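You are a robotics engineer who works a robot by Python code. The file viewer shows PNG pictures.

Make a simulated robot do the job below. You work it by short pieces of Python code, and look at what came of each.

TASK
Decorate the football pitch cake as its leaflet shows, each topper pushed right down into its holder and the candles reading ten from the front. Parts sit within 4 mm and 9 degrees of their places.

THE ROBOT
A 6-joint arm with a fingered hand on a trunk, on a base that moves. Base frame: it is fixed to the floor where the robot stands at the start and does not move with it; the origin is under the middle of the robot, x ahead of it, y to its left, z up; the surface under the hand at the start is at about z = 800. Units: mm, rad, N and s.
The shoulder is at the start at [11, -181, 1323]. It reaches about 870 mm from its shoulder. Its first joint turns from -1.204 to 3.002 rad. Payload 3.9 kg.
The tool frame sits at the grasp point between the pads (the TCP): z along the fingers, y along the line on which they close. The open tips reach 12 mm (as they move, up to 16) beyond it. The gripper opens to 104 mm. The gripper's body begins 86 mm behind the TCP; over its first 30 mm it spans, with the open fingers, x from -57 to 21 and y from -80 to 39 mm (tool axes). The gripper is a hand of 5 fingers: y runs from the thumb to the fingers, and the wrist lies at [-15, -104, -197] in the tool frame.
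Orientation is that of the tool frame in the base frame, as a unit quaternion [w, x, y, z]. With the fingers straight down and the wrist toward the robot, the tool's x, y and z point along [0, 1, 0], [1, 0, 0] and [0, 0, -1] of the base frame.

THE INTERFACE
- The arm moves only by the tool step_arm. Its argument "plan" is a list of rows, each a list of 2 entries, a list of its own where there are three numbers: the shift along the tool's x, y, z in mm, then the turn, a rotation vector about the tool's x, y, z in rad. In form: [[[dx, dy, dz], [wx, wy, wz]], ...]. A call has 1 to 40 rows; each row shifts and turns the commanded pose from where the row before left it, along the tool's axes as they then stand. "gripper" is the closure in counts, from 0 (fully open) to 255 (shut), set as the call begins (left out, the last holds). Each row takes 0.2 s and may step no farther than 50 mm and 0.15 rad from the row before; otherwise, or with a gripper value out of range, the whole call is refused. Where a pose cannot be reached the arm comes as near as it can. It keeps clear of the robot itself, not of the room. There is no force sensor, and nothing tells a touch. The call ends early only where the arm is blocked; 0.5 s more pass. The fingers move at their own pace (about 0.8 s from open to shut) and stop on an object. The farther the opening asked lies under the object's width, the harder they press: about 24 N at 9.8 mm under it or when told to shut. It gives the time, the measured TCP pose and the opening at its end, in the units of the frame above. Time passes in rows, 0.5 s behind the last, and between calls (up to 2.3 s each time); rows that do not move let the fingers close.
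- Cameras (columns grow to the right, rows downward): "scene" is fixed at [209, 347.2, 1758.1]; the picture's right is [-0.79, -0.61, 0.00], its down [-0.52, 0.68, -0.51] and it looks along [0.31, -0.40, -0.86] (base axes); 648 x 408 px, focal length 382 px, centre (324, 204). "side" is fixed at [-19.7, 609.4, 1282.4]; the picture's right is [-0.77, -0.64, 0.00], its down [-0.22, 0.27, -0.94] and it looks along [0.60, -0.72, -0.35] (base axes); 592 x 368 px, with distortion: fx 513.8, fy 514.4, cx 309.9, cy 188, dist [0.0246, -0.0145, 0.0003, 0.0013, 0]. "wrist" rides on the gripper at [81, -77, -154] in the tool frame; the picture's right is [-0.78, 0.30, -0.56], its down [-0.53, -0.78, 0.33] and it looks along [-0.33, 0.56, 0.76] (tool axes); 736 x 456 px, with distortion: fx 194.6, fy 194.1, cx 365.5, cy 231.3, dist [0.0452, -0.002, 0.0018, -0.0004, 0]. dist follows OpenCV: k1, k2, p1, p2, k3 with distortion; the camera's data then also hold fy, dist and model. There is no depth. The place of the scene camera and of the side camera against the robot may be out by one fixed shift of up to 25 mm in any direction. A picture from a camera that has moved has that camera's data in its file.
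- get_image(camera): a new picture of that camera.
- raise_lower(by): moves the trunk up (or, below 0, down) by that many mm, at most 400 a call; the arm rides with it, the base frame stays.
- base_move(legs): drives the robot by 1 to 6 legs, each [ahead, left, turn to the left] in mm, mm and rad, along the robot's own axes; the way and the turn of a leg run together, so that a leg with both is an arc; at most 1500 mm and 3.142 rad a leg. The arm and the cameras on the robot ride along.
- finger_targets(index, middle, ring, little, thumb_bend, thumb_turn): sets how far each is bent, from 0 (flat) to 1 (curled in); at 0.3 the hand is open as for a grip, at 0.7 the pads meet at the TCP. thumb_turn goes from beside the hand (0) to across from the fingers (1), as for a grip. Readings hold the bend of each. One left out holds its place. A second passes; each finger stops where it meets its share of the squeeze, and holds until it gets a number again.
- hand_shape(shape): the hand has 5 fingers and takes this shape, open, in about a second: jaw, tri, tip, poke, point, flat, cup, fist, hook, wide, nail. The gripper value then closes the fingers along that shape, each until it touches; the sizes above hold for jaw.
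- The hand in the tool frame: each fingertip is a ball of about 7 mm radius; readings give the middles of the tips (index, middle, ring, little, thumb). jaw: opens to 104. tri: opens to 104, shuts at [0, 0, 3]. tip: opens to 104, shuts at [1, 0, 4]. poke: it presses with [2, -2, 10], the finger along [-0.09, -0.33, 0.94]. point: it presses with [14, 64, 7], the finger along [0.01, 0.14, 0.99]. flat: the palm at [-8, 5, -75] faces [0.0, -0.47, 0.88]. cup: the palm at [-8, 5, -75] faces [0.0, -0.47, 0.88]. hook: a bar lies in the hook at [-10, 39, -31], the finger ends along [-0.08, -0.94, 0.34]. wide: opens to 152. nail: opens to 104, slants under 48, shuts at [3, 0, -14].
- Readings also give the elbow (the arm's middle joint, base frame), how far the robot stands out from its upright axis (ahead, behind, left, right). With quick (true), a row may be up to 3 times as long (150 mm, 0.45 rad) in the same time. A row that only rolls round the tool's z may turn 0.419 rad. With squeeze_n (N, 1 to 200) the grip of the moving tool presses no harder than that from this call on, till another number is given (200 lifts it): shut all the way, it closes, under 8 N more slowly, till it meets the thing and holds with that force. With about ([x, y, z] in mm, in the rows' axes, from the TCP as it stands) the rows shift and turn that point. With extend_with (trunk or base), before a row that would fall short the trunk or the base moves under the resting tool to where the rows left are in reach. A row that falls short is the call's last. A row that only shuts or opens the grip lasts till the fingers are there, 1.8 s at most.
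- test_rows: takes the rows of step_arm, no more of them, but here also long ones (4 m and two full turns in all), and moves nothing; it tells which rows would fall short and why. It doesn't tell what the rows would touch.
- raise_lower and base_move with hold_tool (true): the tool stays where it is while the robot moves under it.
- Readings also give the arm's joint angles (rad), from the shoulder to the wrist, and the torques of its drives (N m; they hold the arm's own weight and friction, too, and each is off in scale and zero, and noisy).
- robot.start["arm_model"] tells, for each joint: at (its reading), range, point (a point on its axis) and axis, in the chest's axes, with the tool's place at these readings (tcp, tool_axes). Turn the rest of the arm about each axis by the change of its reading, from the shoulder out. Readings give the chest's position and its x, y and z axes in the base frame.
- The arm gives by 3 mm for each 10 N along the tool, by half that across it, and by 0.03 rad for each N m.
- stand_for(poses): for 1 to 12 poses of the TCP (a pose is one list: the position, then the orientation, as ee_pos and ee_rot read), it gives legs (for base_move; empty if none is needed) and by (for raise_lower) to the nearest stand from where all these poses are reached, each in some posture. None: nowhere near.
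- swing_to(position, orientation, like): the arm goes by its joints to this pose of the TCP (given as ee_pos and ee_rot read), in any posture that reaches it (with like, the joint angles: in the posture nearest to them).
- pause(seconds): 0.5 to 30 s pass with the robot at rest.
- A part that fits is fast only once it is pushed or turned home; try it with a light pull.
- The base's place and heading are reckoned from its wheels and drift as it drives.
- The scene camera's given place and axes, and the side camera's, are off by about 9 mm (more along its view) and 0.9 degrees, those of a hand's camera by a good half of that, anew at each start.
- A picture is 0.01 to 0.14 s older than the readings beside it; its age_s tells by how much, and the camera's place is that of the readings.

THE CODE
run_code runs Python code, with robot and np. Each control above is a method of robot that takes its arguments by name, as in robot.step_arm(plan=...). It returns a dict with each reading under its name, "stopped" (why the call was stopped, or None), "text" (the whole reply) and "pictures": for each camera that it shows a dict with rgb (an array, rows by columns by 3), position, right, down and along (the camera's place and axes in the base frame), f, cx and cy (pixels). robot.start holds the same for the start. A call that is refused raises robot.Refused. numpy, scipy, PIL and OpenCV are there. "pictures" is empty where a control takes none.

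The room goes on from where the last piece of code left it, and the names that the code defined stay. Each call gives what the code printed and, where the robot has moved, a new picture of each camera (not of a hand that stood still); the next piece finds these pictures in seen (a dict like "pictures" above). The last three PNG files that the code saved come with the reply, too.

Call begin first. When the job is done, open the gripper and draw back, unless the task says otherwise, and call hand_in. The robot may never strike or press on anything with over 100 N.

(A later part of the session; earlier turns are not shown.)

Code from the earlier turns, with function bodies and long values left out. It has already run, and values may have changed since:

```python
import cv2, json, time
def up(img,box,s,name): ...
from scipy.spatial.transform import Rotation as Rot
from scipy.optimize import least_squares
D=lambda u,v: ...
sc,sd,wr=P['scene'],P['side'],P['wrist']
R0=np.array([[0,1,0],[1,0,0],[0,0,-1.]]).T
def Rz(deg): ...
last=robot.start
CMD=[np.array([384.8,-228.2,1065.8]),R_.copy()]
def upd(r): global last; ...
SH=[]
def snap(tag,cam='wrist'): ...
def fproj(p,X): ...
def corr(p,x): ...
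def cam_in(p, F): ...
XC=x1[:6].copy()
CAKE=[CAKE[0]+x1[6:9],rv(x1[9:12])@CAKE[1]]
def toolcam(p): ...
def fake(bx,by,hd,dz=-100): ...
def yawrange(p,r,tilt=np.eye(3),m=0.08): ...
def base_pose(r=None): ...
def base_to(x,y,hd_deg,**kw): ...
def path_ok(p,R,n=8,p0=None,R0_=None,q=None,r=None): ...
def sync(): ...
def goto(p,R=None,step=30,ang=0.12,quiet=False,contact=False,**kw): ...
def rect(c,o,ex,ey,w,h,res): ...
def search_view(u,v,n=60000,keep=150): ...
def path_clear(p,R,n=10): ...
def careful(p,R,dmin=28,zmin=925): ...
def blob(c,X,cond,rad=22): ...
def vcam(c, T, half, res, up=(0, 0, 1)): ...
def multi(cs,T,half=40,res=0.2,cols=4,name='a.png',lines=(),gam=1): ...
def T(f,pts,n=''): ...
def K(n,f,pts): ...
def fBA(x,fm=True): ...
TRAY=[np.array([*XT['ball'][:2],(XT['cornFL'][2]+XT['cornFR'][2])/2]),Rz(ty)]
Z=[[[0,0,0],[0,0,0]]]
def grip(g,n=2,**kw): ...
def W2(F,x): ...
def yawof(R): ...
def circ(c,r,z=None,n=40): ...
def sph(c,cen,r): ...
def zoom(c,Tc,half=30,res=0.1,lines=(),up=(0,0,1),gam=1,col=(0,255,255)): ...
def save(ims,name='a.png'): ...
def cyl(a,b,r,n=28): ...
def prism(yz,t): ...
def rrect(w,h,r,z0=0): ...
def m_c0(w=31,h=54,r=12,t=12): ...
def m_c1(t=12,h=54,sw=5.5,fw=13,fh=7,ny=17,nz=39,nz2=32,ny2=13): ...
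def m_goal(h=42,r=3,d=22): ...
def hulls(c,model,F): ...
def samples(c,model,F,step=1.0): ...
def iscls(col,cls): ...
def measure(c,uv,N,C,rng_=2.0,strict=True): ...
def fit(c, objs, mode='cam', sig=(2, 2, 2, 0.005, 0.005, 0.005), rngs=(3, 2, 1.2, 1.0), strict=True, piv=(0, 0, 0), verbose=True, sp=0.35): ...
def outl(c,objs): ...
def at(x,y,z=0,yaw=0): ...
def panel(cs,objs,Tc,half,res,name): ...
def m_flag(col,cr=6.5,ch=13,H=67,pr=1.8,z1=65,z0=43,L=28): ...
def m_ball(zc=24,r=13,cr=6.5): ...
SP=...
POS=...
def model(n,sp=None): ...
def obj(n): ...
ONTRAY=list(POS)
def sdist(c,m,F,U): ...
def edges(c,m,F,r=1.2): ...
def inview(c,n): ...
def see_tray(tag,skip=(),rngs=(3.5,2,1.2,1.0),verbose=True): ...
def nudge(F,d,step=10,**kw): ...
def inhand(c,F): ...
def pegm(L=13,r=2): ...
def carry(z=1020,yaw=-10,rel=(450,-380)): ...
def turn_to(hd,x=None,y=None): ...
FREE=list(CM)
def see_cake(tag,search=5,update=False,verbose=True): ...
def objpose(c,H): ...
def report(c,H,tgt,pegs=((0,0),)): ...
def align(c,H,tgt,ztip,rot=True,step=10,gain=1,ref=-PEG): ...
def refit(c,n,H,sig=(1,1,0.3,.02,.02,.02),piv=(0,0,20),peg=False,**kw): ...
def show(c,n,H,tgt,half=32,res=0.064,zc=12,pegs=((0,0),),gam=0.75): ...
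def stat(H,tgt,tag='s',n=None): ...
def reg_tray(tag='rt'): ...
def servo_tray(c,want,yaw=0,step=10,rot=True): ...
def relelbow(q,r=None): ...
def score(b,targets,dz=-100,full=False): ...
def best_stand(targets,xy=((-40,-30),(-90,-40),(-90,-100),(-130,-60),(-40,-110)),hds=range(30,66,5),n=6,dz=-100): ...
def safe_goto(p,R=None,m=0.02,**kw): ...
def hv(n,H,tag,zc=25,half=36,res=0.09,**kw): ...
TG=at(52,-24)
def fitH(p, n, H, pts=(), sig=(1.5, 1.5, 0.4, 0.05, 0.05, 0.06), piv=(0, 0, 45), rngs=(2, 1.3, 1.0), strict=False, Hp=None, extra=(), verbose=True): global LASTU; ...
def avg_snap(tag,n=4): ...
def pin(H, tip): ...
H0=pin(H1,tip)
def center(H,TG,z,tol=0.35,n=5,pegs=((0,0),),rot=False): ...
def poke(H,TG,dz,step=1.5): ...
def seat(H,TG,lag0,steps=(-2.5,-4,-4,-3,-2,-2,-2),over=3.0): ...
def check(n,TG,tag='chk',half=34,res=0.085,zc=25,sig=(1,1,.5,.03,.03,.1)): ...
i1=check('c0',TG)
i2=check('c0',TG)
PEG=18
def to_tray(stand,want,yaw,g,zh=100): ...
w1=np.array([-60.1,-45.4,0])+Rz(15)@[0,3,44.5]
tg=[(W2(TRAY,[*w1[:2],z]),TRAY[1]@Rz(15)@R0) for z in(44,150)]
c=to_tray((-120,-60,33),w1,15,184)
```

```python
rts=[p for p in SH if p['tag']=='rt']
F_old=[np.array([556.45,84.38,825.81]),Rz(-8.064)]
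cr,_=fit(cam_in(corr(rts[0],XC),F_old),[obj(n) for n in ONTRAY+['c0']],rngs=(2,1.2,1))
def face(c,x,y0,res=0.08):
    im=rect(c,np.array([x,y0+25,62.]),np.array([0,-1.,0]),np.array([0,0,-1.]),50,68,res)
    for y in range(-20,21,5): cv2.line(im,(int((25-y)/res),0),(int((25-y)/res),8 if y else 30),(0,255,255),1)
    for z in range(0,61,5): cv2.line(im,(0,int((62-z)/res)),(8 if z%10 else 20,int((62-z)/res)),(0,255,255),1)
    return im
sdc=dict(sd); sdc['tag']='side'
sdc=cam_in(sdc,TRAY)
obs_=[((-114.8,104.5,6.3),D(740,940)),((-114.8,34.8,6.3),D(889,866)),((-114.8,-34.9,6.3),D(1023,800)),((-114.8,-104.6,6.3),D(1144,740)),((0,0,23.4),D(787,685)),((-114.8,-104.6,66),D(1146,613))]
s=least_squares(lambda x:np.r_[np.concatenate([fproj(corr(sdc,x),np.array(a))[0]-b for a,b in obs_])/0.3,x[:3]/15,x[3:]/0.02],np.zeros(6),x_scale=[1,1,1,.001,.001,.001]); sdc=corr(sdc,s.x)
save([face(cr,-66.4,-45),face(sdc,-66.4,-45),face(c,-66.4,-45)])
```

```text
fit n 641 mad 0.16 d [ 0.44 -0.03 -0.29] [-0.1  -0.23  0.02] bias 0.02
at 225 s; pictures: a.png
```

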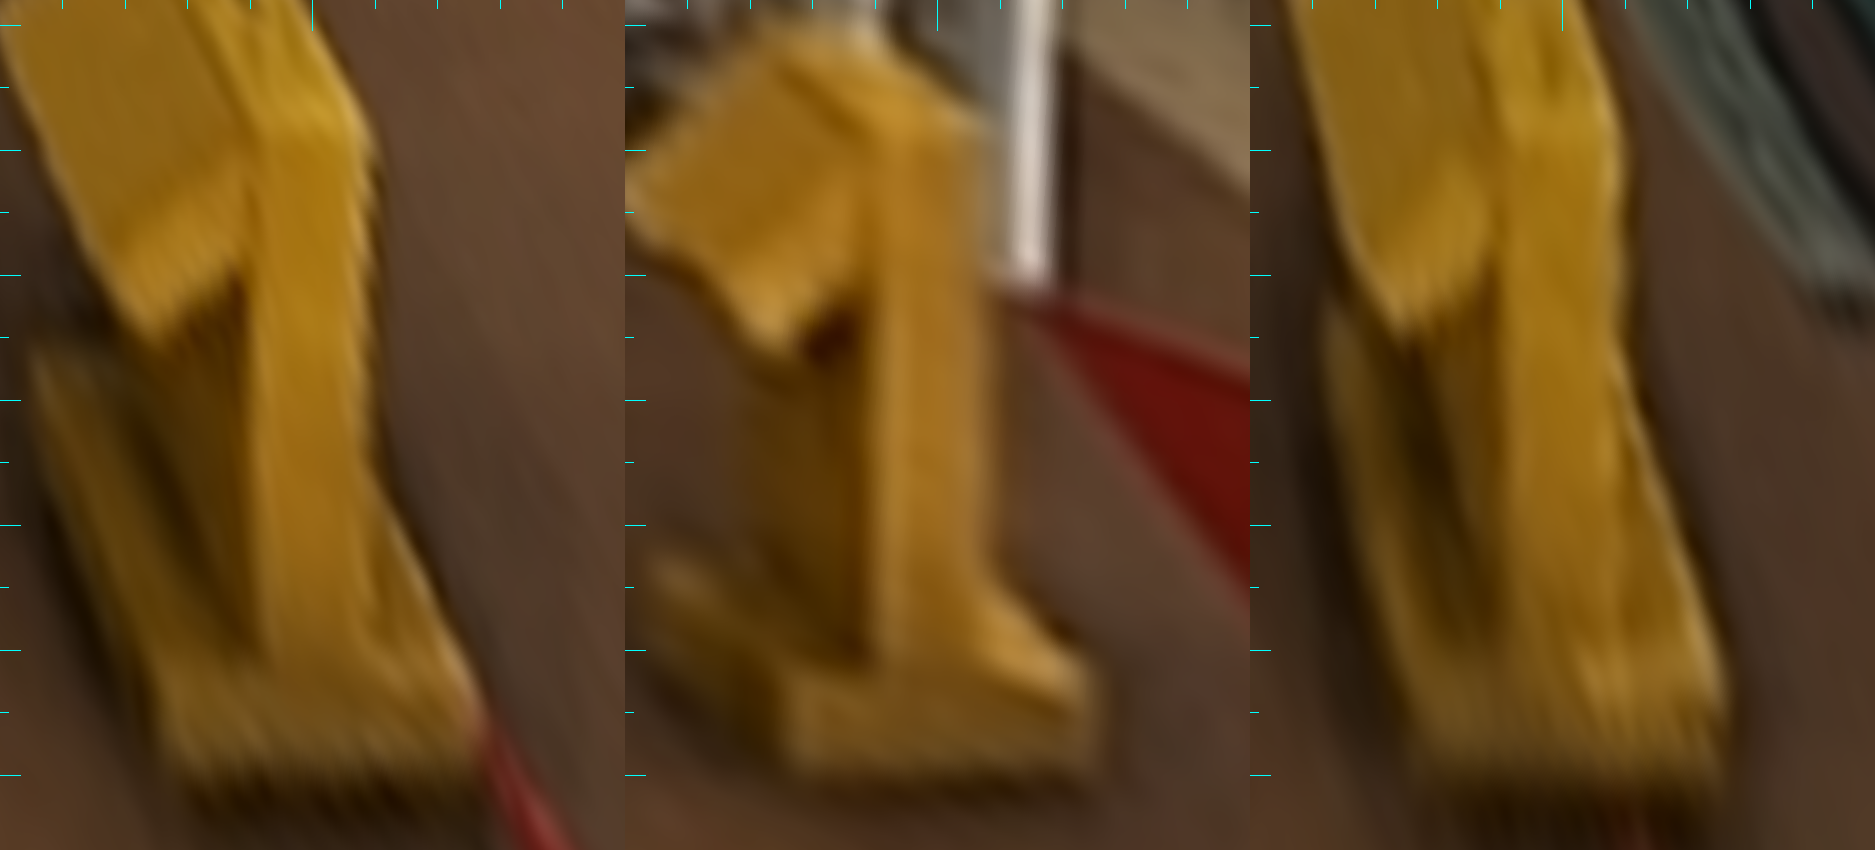

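```python
SP['c1']=np.array([12.6,50.8,4.7,12.5,8,16.9,38.6,34,12.7]); POS['c1']=[-60.15,-45.3,0.1]
w1=np.array([-60.1,-45.3,0])+Rz(15)@[0,3.2,44.8]
servo_tray(c,[*w1[:2],70],15); c=see_tray('c1a')
servo_tray(c,[*w1[:2],56],15,step=6,rot=False); c=see_tray('c1b')
servo_tray(c,w1,15,step=4,rot=False); c=see_tray('c1c'); i1=zoom(c,[-68,-42,40],40,0.1,outl(c,[obj('c1'),obj('f3')]),gam=.8)[0]
print(w1); save([i1])
up(robot.get_image(camera='side')['pictures']['side']['rgb'],(230,200,380,340),6,'b.png')
```

```text
fit n 827 mad 0.15 d [0.53 0.09 0.42] [-0.05 -0.03 -0.07] bias 0.03
tool in tray [-60.68 -41.39  69.89] yaw 14.75 z axis [ -0.15   0.15 -57.3 ]
fit n 900 mad 0.17 d [ 0.02 -0.73  0.62] [-0.14 -0.16 -0.11] bias 0.03
tool in tray [-61.58 -42.    56.05] yaw 14.78 z axis [ -0.17   0.21 -57.3 ]
fit n 877 mad 0.15 d [-0.09  0.18 -0.21] [ 0.02  0.01 -0.01] bias 0.01
tool in tray [-61.05 -42.62  44.01] yaw 14.77 z axis [  0.     0.19 -57.3 ]
[-60.93 -42.21  44.8 ]
at 228 s; pictures: scene, wrist, side, a.png, b.png
```

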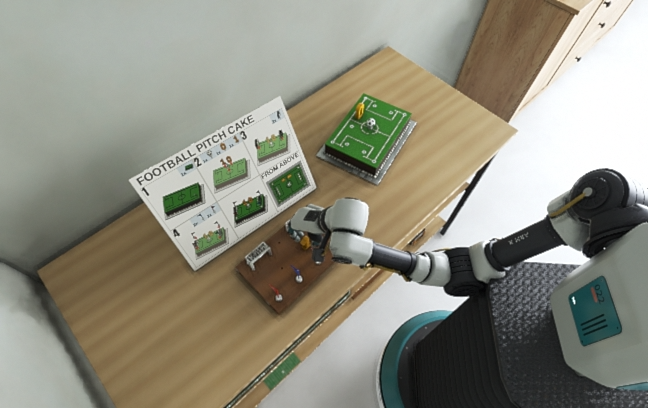

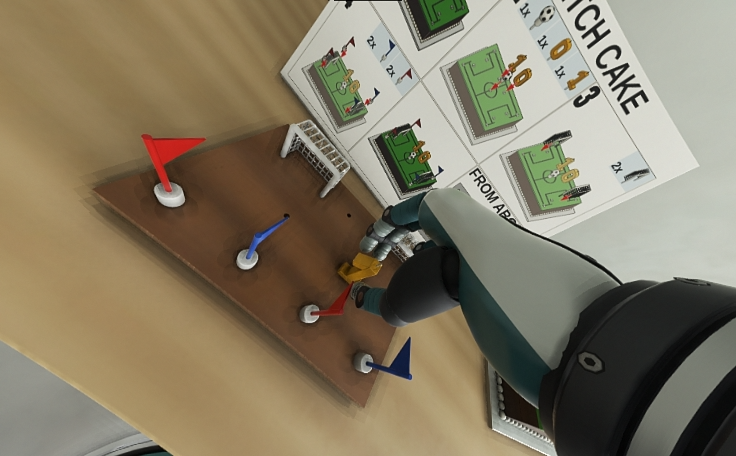

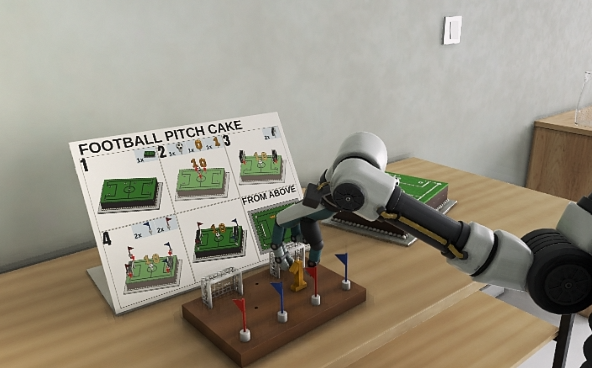

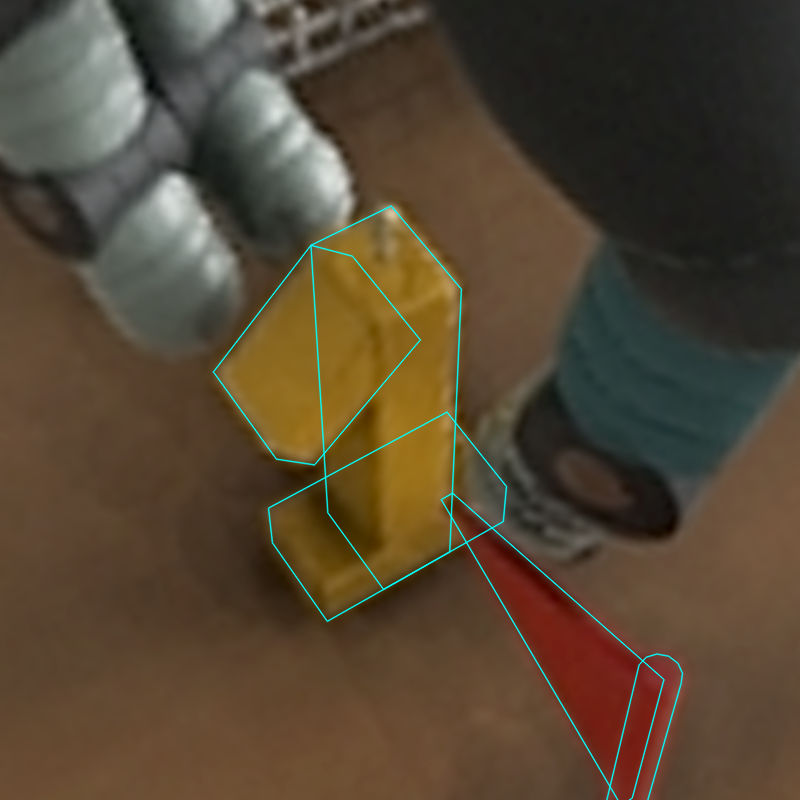

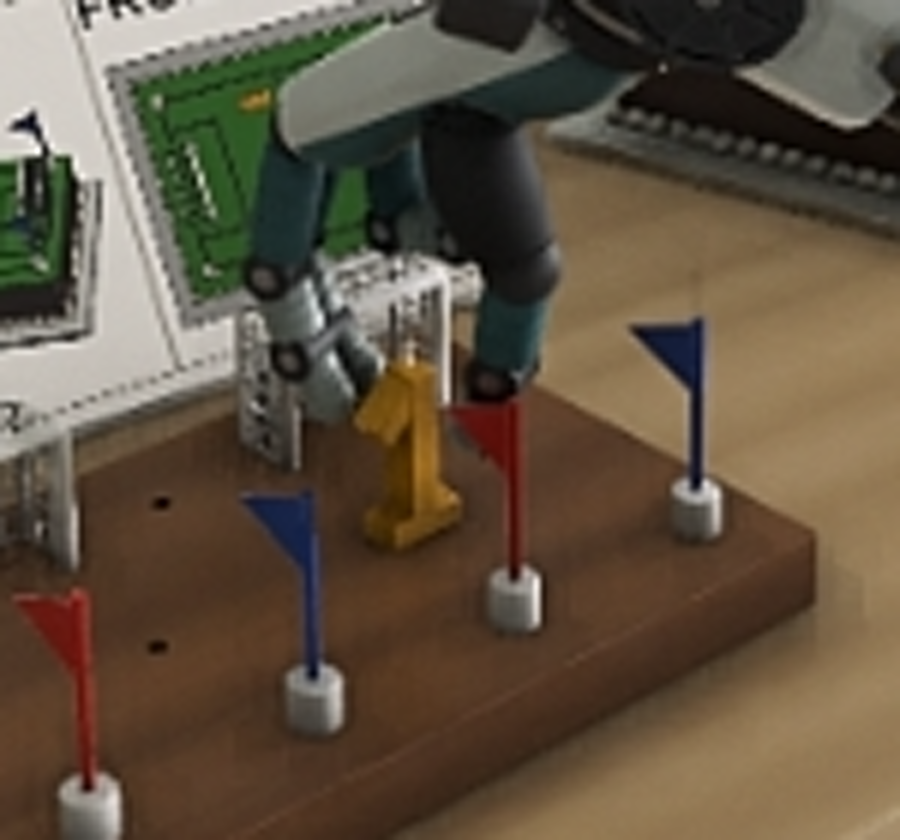

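```python
nudge(TRAY,[0,0.2,0.6],quiet=True)
grip(205,n=2); grip(218,n=2); grip(255,n=3,squeeze_n=10)
c=see_tray('c1d',skip=['c1'])
F,U=fit(c,[(model('c1'),at(-60.15,-45.3,0,12))],'obj',sig=(1,1,0.3,.06,.06,.2),rngs=(3,2,1.2,1),strict=False); print(F[0],np.degrees(Rot.from_matrix(F[1]).as_rotvec()))
save([zoom(c,[-60,-43,27],35,0.08,outl(c,[(model('c1'),F)]),gam=.7)[0],zoom(c,[-60,-43,27],35,0.08,gam=.7)[0]])
```

```text
open 20.8 tips [[9.8, 16.4, 3.4], [-8.8, 17.5, 4.2], [-25.3, -8.0, -55.1], [-36.6, -7.5, -60.9], [-0.5, -17.3, 2.4]] bend [0.61, 0.62, 0.95, 0.96, 0.61, 1.0]
open 15.7 tips [[9.0, 12.4, 3.8], [-8.8, 13.3, 2.6], [-24.7, -6.2, -62.2], [-36.9, -6.7, -67.5], [-0.3, -11.7, 2.1]] bend [0.66, 0.65, 1.0, 1.0, 0.64, 1.0]
open 11.5 tips [[8.6, 11.8, 4.0], [-8.8, 11.9, 2.6], [-24.3, -3.7, -65.3], [-36.9, -6.9, -69.8], [-0.4, -10.6, 0.9]] bend [0.67, 0.66, 1.0, 1.0, 0.66, 1.0]
fit n 846 mad 0.14 d [ 0.38 -0.5  -1.51] [-0.1   0.06 -0.03] bias 0.02
tool in tray [-60.57 -42.14  45.78] yaw 14.77 z axis [  0.02   0.22 -57.3 ]
fit n 88 mad 0.18 d [0.24 0.51 0.02] [-0.16 -0.39  8.32] bias 0.08
[-59.91 -44.79   0.02] [-0.2  -0.37 20.32]
at 233 s; pictures: scene, wrist, side, a.png
```

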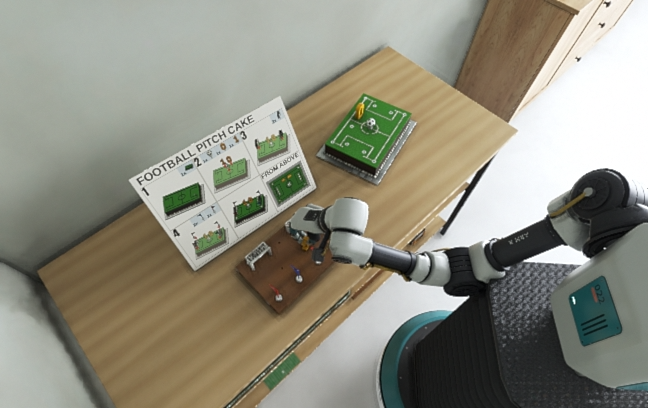

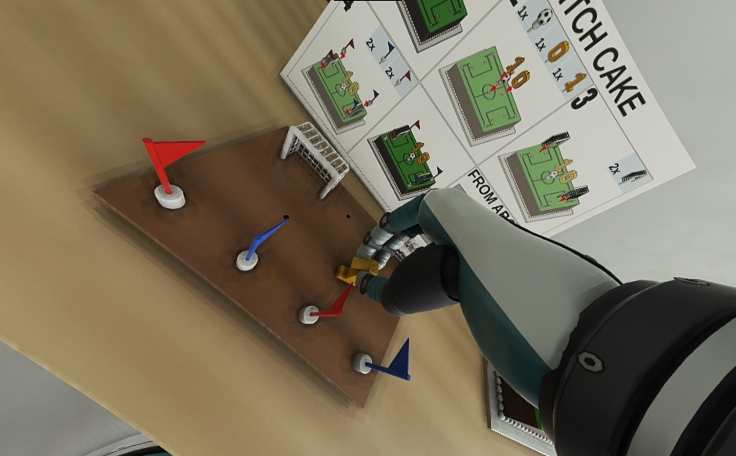

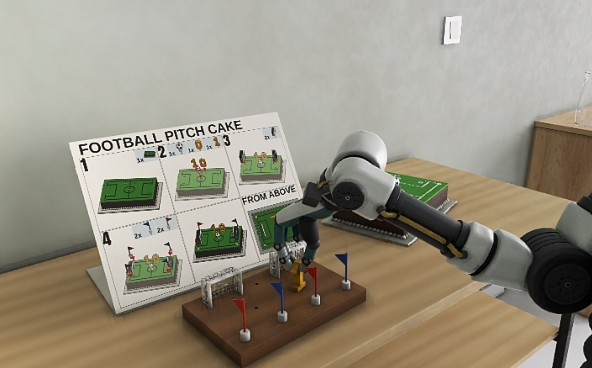

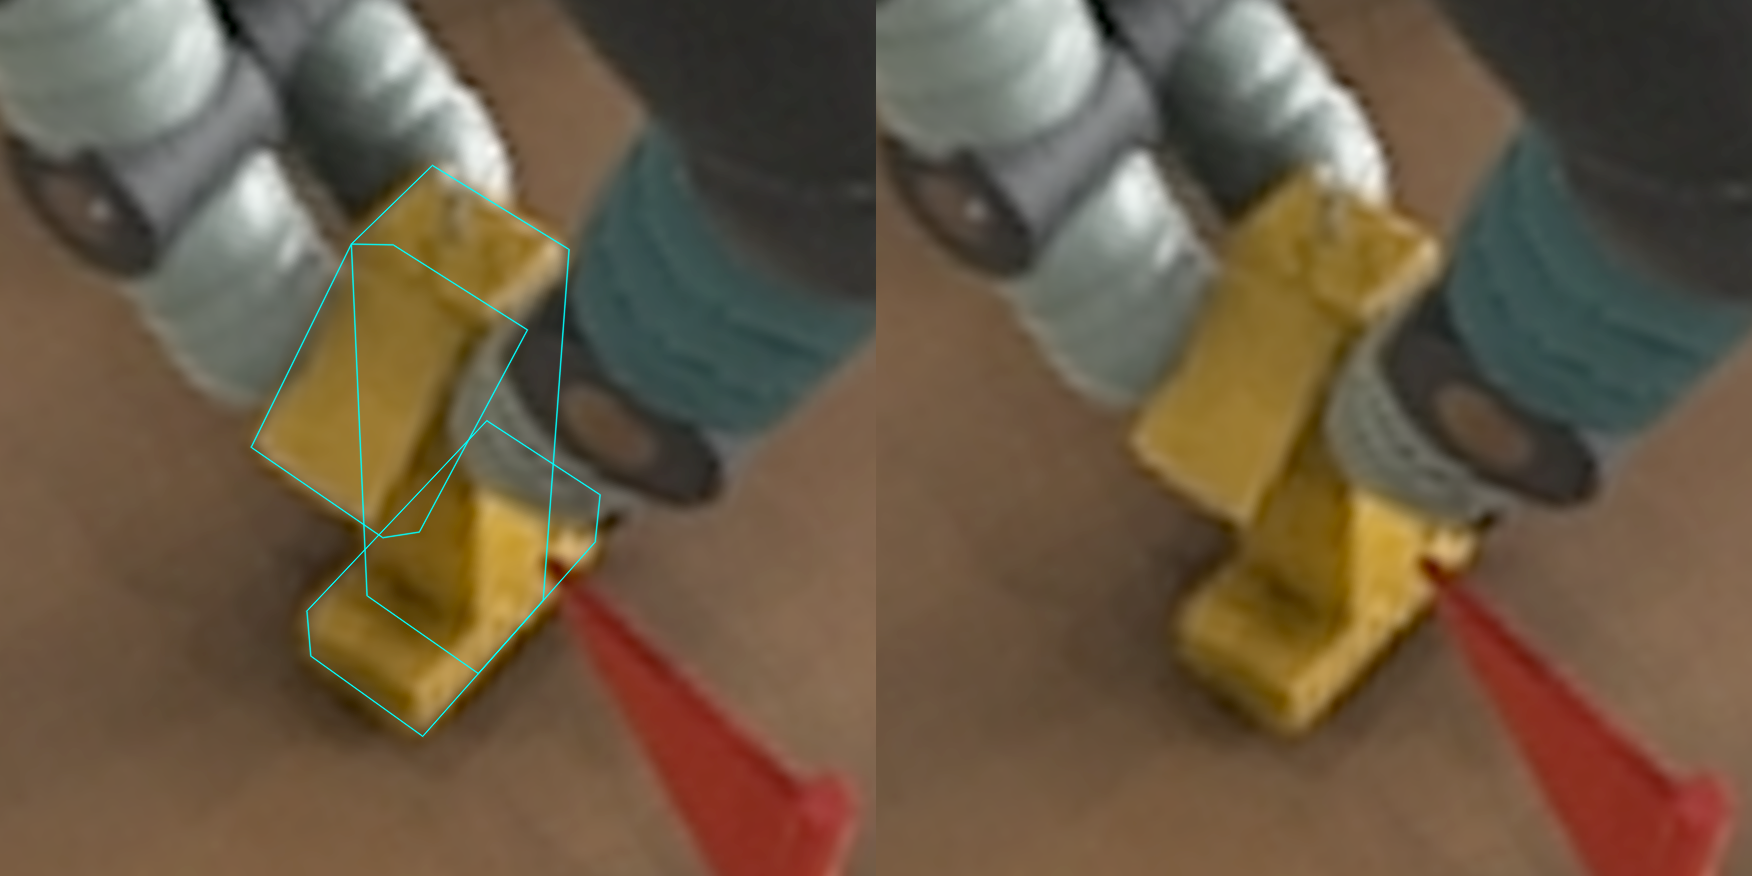

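```python
H1=inhand(c,F); H1g=H1
def hv2(n,H,Hp,zc=22,half=36,res=0.09,piv=(0,0,42),**kw):
    p=snap('hv'); ct=toolcam(p); Hn=fitH(p,n,H,Hp=Hp,piv=piv,**kw)
    print('in hand',Hn[0],np.degrees(Rot.from_matrix(Hn[1]@R0).as_rotvec()),last['opening'])
    return Hn,zoom(ct,W2(Hn,[0,0,zc]),half,res,outl(ct,[(model(n),Hn)]),up=(0,0,-1),gam=0.75)[0]
print(H1[0],np.degrees(Rot.from_matrix(H1[1]@R0).as_rotvec()))
nudge(TRAY,[0,0,8],step=4); upd(robot.pause(seconds=3))
H1,i1=hv2('c1',H1,H1g); 
nudge(TRAY,[0,0,6],step=4); upd(robot.pause(seconds=6))
H1,i2=hv2('c1',H1,H1g); save([i1,i2])
```

```text
[-2.9  -0.09 45.75] [-0.26 -0.45 -5.55]
at [491.1  50.  877.9] err [ 1.4   1.57 -1.07] rot [ 0.21  0.19 -0.24] open 10.5 q [ 0.51 -0.09  1.63 -0.37 -1.49  0.4 ] 
fitH n 88 mad 0.16 d [ 0.6  0.1 -0.1] [ 0.45  0.92 -1.23] bias 0.03 ptres []
in hand [-1.62 -0.33 45.65] [ 0.15  0.49 -6.78] 12.0
at [492.   50.2 883.2] err [ 2.3   1.77 -1.77] rot [ 0.2   0.35 -0.24] open 12.0 q [ 0.52 -0.09  1.63 -0.37 -1.51  0.39] 
fitH n 81 mad 0.16 d [ 0.19  0.25 -0.01] [ 0.68  1.96 -1.32] bias -0.02 ptres []
in hand [-1.28 -0.36 45.73] [ 0.33  1.54 -6.88] 12.0
at 243 s; pictures: scene, wrist, side, a.png
```

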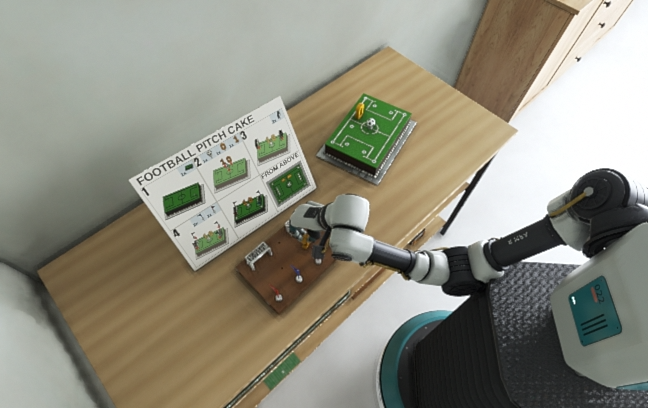

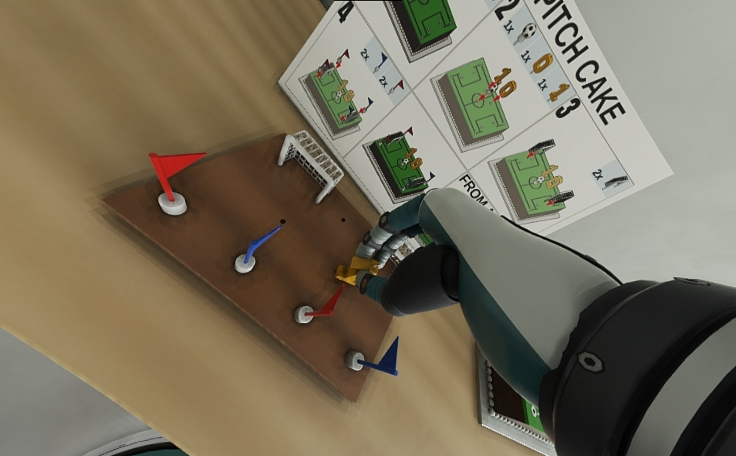

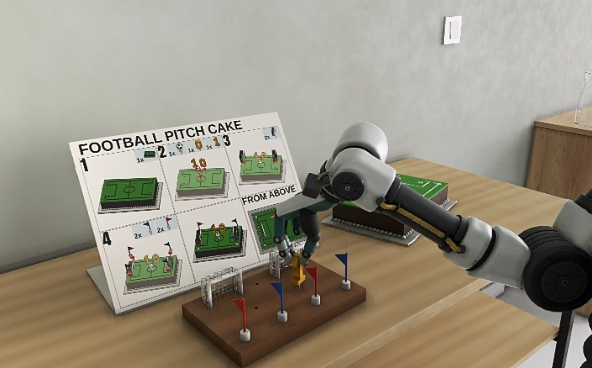

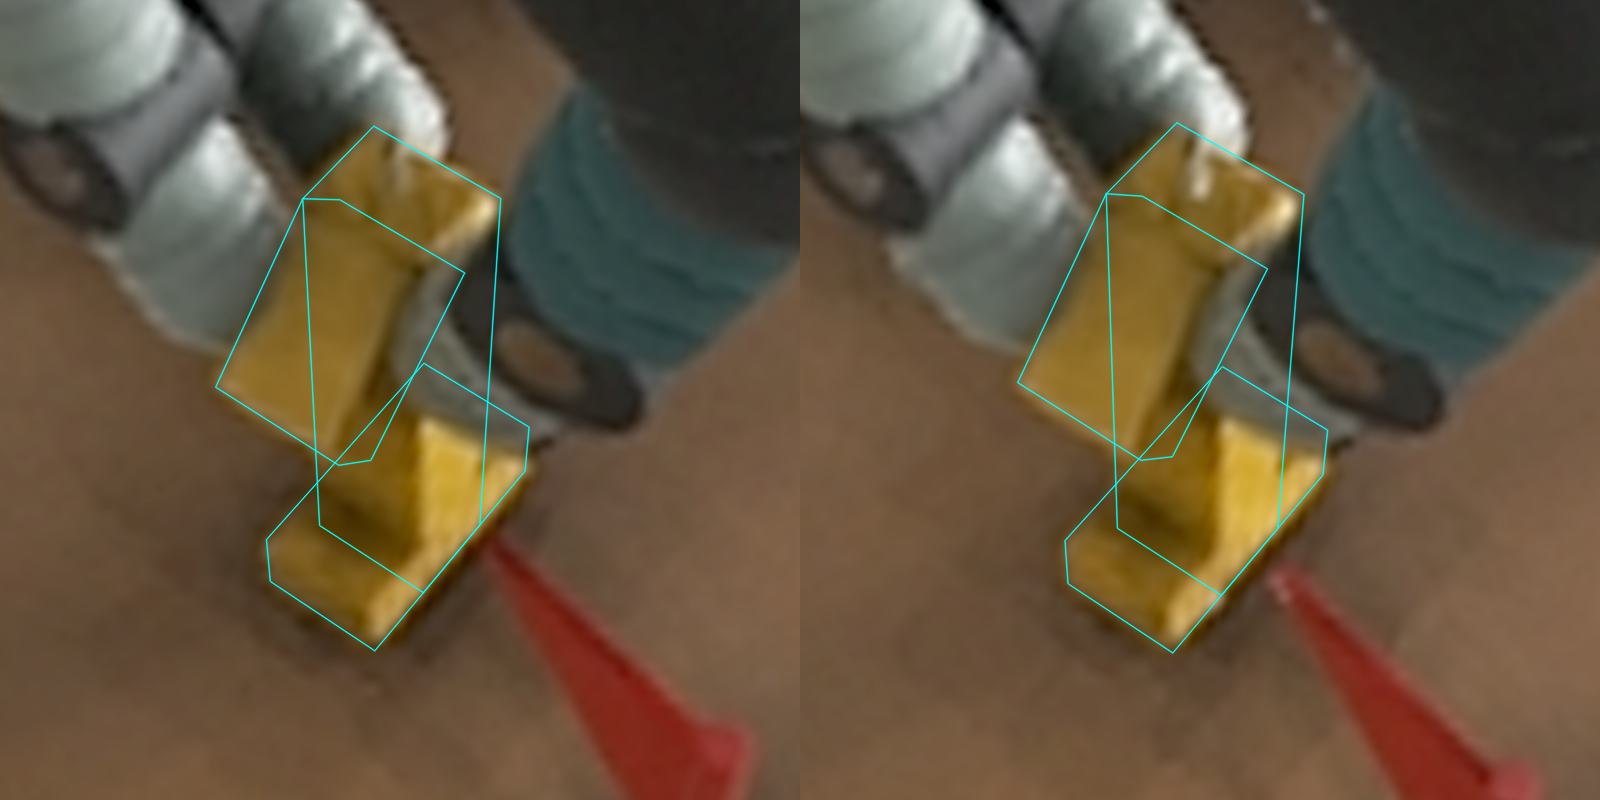

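```python
nudge(TRAY,[0,0,12],step=4); H1,i1=hv2('c1',H1,H1g)
nudge(TRAY,[0,0,85],step=20); ONTRAY.remove('c1'); H1,i2=hv2('c1',H1,H1g)
assert last['opening']>8
def to_cake(stand,H,TG,zh=45):
    carry(1030); r=turn_to(stand[2],stand[0],stand[1]); assert not r or not r['stopped']
    Rt=CAKE[1]@TG[1]@H[1].T; Rt=Rz(yawof(Rt@R0.T))@R0; pt=W2(CAKE,TG[0])-Rt@H[0]
    safe_goto([pt[0],pt[1],1025],Rt,step=25,ang=0.1); safe_goto(pt+[0,0,PEG+zh],step=20)
    return see_cake('k1',search=14,update=True)
TG=at(52,24)
c=to_cake((-40,-45,16),H1,TG,35); FREE.remove('C1')
H1=fitH(c,'c1',H1,Hp=H1g,piv=(0,0,42),rngs=(3,2,1.3,1)); report(c,H1,TG)
save([i2,show(c,'c1',H1,TG,zc=18,half=36,res=0.09)])
```

```text
at [491.6  51.  896.2] err [ 1.9   2.57 -0.77] rot [ 0.21  0.19 -0.24] open 12.0 q [ 0.54 -0.1   1.65 -0.37 -1.54  0.38] 
fitH n 57 mad 0.15 d [ 0.26  0.32 -0.01] [ 1.75  2.06 -1.28] bias -0.00 ptres []
in hand [-1.14 -1.06 45.71] [ 1.39  1.69 -6.84] 12.0
at [491.4  51.5 982. ] err [1.7  3.07 0.03] rot [ 0.21  0.19 -0.24] open 10.2 q [ 0.69 -0.1   1.72 -0.38 -1.75  0.31] 
fitH n 77 mad 0.26 d [ 0.8  -0.31  0.1 ] [ 0.56  3.15 -2.31] bias -0.00 ptres []
in hand [ 0.21 -0.85 45.81] [ 0.14  2.73 -7.86] 10.2
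at [ 467.3 -127.2 1028.7] err [ 0.69  0.91 -1.3 ] rot [ 0.25 -0.03  0.14] open 11.9 q [ 0.31  0.99  2.24  0.8  -1.65  0.68] 
base [-41. -42.] 15.98552248414997 tcp [ 498.2 -286.1 1027.7] cmd diff [ 1.95 -2.72 -2.3 ] [ 0.09 -0.08  0.01]
at [ 621.5 -362.7 1025.2] err [-1.02  1.23  0.2 ] rot [-0.08  0.24  0.27] open 10.3 q [ 0.72  0.7   1.61  0.51 -1.65  0.26] 
at [ 623.  -363.3  957.1] err [0.48 0.63 1.38] rot [-0.08  0.24  0.27] open 10.3 q [ 0.58  0.68  1.58  0.49 -1.49  0.27] 
pnp n 8 ['FL', 'BL', 'FR', 'GLF', 'GLB', 'GRF', 'GRB', 'C1'] rms 0.054 shift [-2.27 -0.76 -0.2 ]
cake [ 574.24 -391.89  857.11] 5.635538231292363
tool in cake [ 53.75  23.22 101.51] yaw -7.43 z axis [  0.09  -0.03 -57.3 ]
fitH n 81 mad 0.20 d [ 0.28 -0.39  0.07] [ 1.9   1.22 -2.54] bias -0.04 ptres []
  base [-0.27 -2.3  55.71] tips [array([-0.71, -2.01, 37.71])] rot [0.93 1.42 0.67]
at 255 s; pictures: scene, wrist, side, a.png
```

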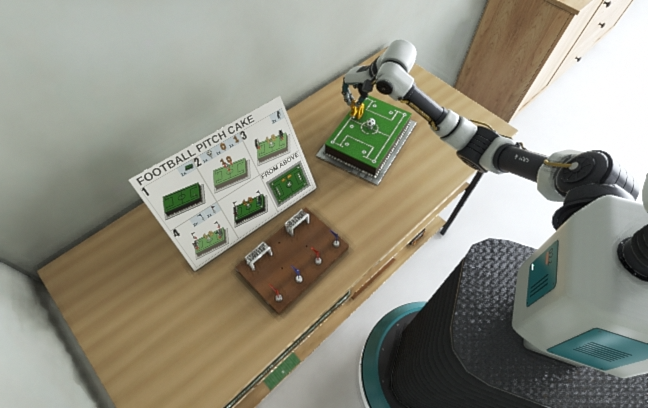

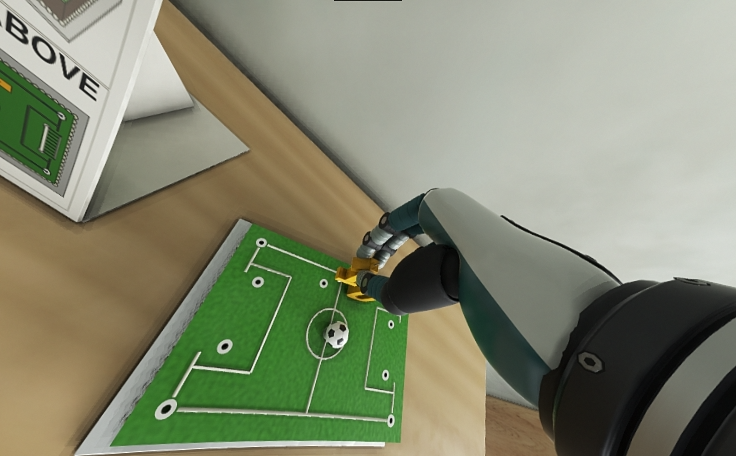

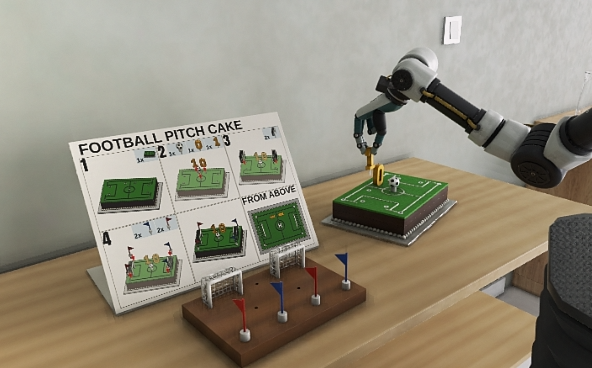

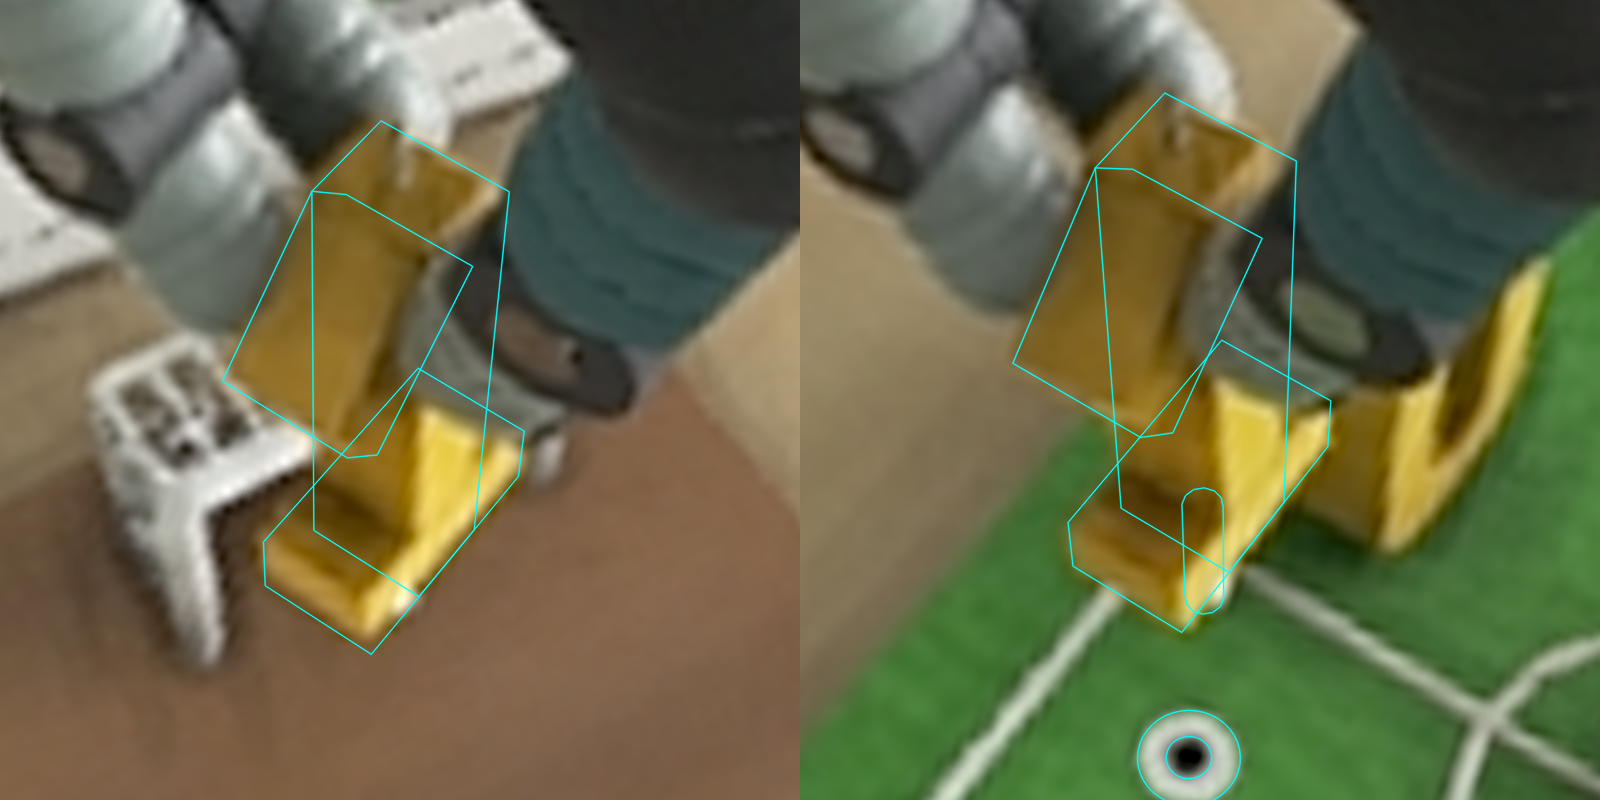

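```python
safe_goto(CMD[0]+CAKE[1]@[-62,32,0],step=20,quiet=True); nudge(CAKE,[0,0,-20],quiet=True)
p=avg_snap('c1v'); ct=toolcam(p)
H1=fitH(p,'c1',H1,Hp=H1g,piv=(0,0,42),rngs=(2,1.3,1),sig=(1.5,1.5,.4,.07,.07,.1))
Tc=W2(H1,[0,2,20]); i1,f=zoom(ct,Tc,30,0.065,outl(ct,[(model('c1')+pegm(16),H1)]),up=(0,0,-1),gam=0.8); i2,_=zoom(ct,Tc,30,0.065,up=(0,0,-1),gam=0.8)
save([i1,i2]); print(i1.shape)
```

```text
fitH n 91 mad 0.12 d [ 0.69  0.51 -0.06] [ 4.08  0.48 -3.25] bias 0.02 ptres []
(924, 924, 3)
at 257 s; pictures: scene, wrist, side, a.png
```

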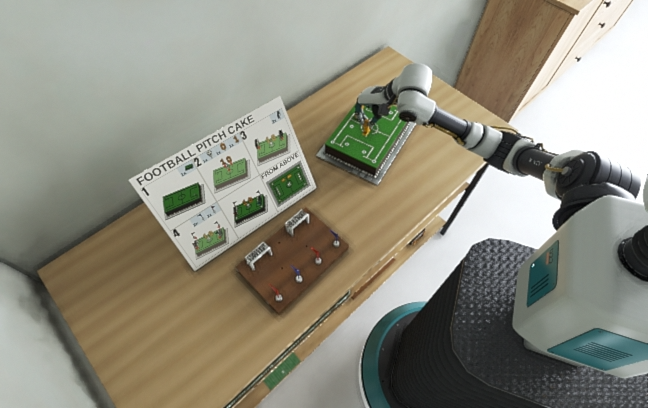

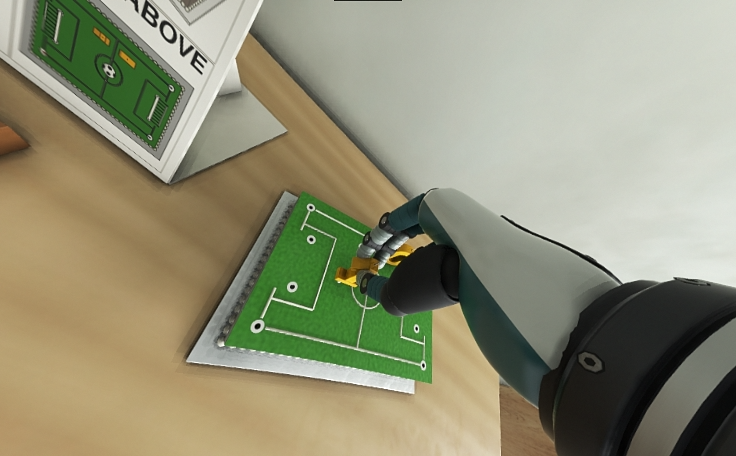

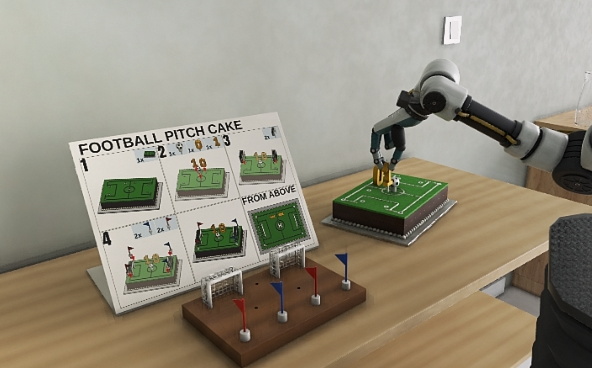

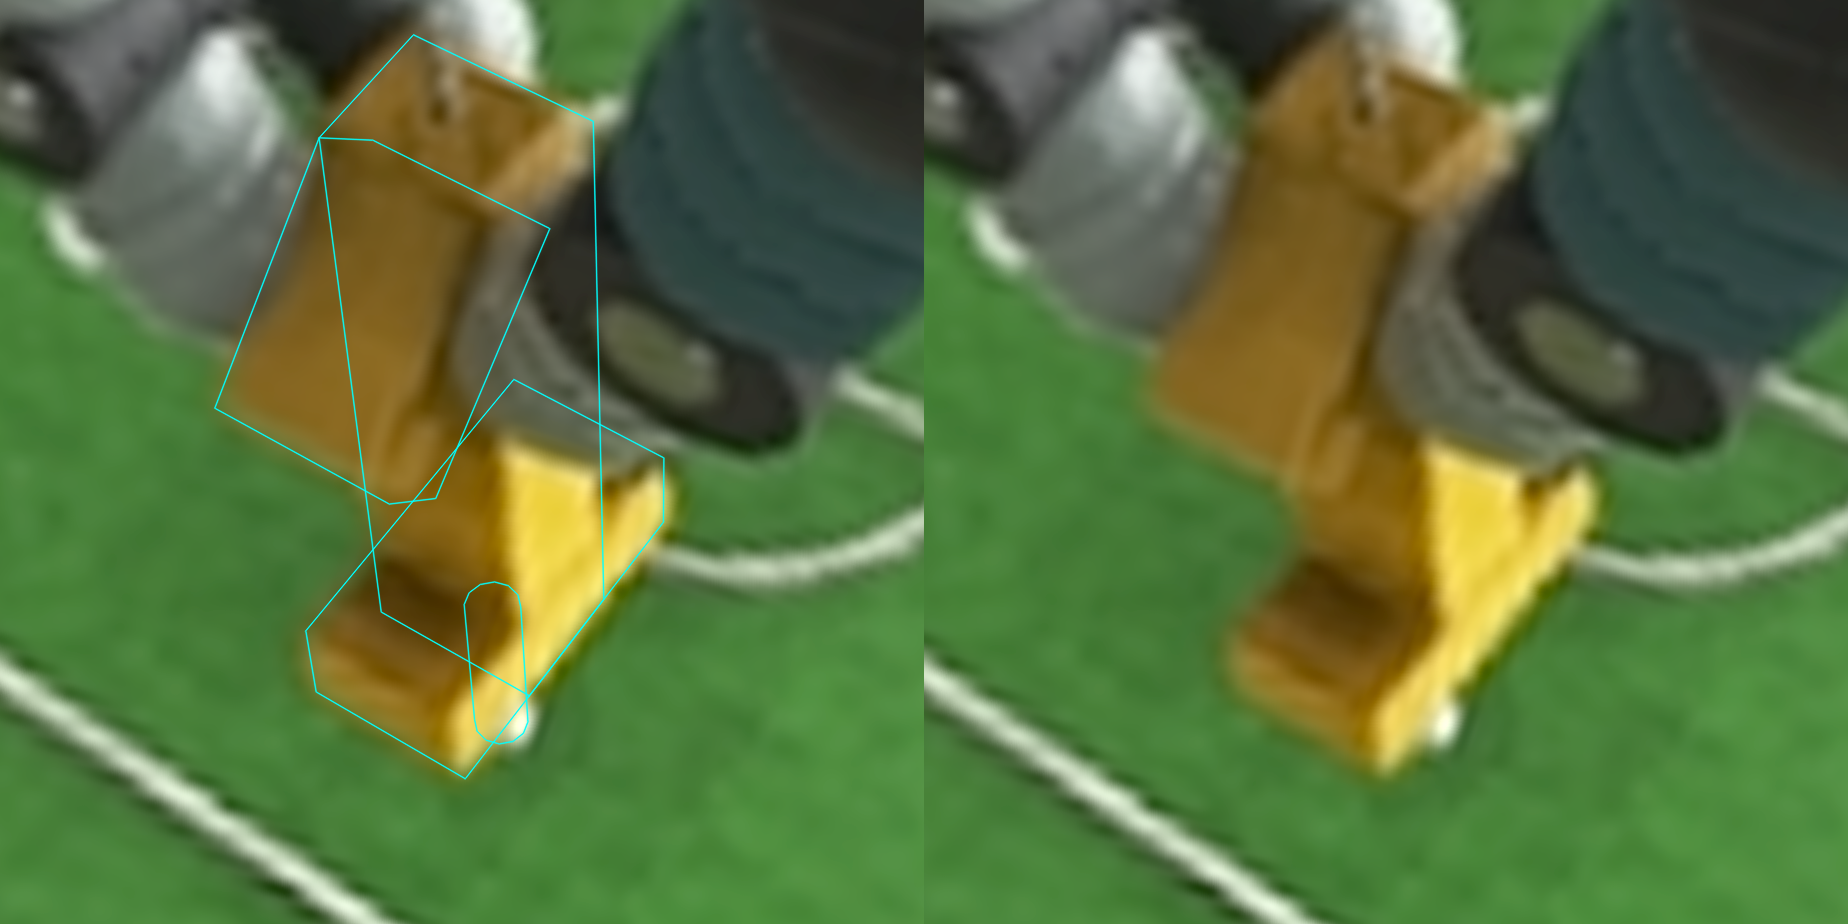

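```python
nudge(CAKE,[0,0,15],quiet=True); c=see_cake('x',verbose=False)
align(c,H1,TG,28,step=20); c=see_cake('x',verbose=False); align(c,H1,TG,16); c=see_cake('x',verbose=False); report(c,H1,TG)
p=avg_snap('c1v'); ct=toolcam(p)
H1=fitH(p,'c1',H1,Hp=H1,piv=(0,0,42),rngs=(1.5,1),sig=(.7,.7,.2,.02,.02,.03)); report(c,H1,TG)
Tc=W2(H1,[0,2,10]); i1,f=zoom(ct,Tc,26,0.06,outl(ct,[(model('c1')+pegm(16),H1)]),up=(0,0,-1),gam=0.8); i2,_=zoom(ct,Tc,26,0.06,up=(0,0,-1),gam=0.8)
save([i1,i2]); up(robot.get_image(camera='side')['pictures']['side']['rgb'],(345,140,405,200),14,'b.png')
```

```text
base [ 0.92  0.4  32.16] tips [array([ 0.92,  0.46, 14.16])] rot [ 0.2  -0.02 -0.21]
fitH n 91 mad 0.18 d [ 0.03  0.14 -0.01] [ 0.19  0.06 -0.04] bias 0.01 ptres []
  base [ 0.93  0.47 32.18] tips [array([ 0.88,  0.56, 14.18])] rot [ 0.28  0.16 -0.17]
at 260 s; pictures: scene, wrist, side, a.png, b.png
```

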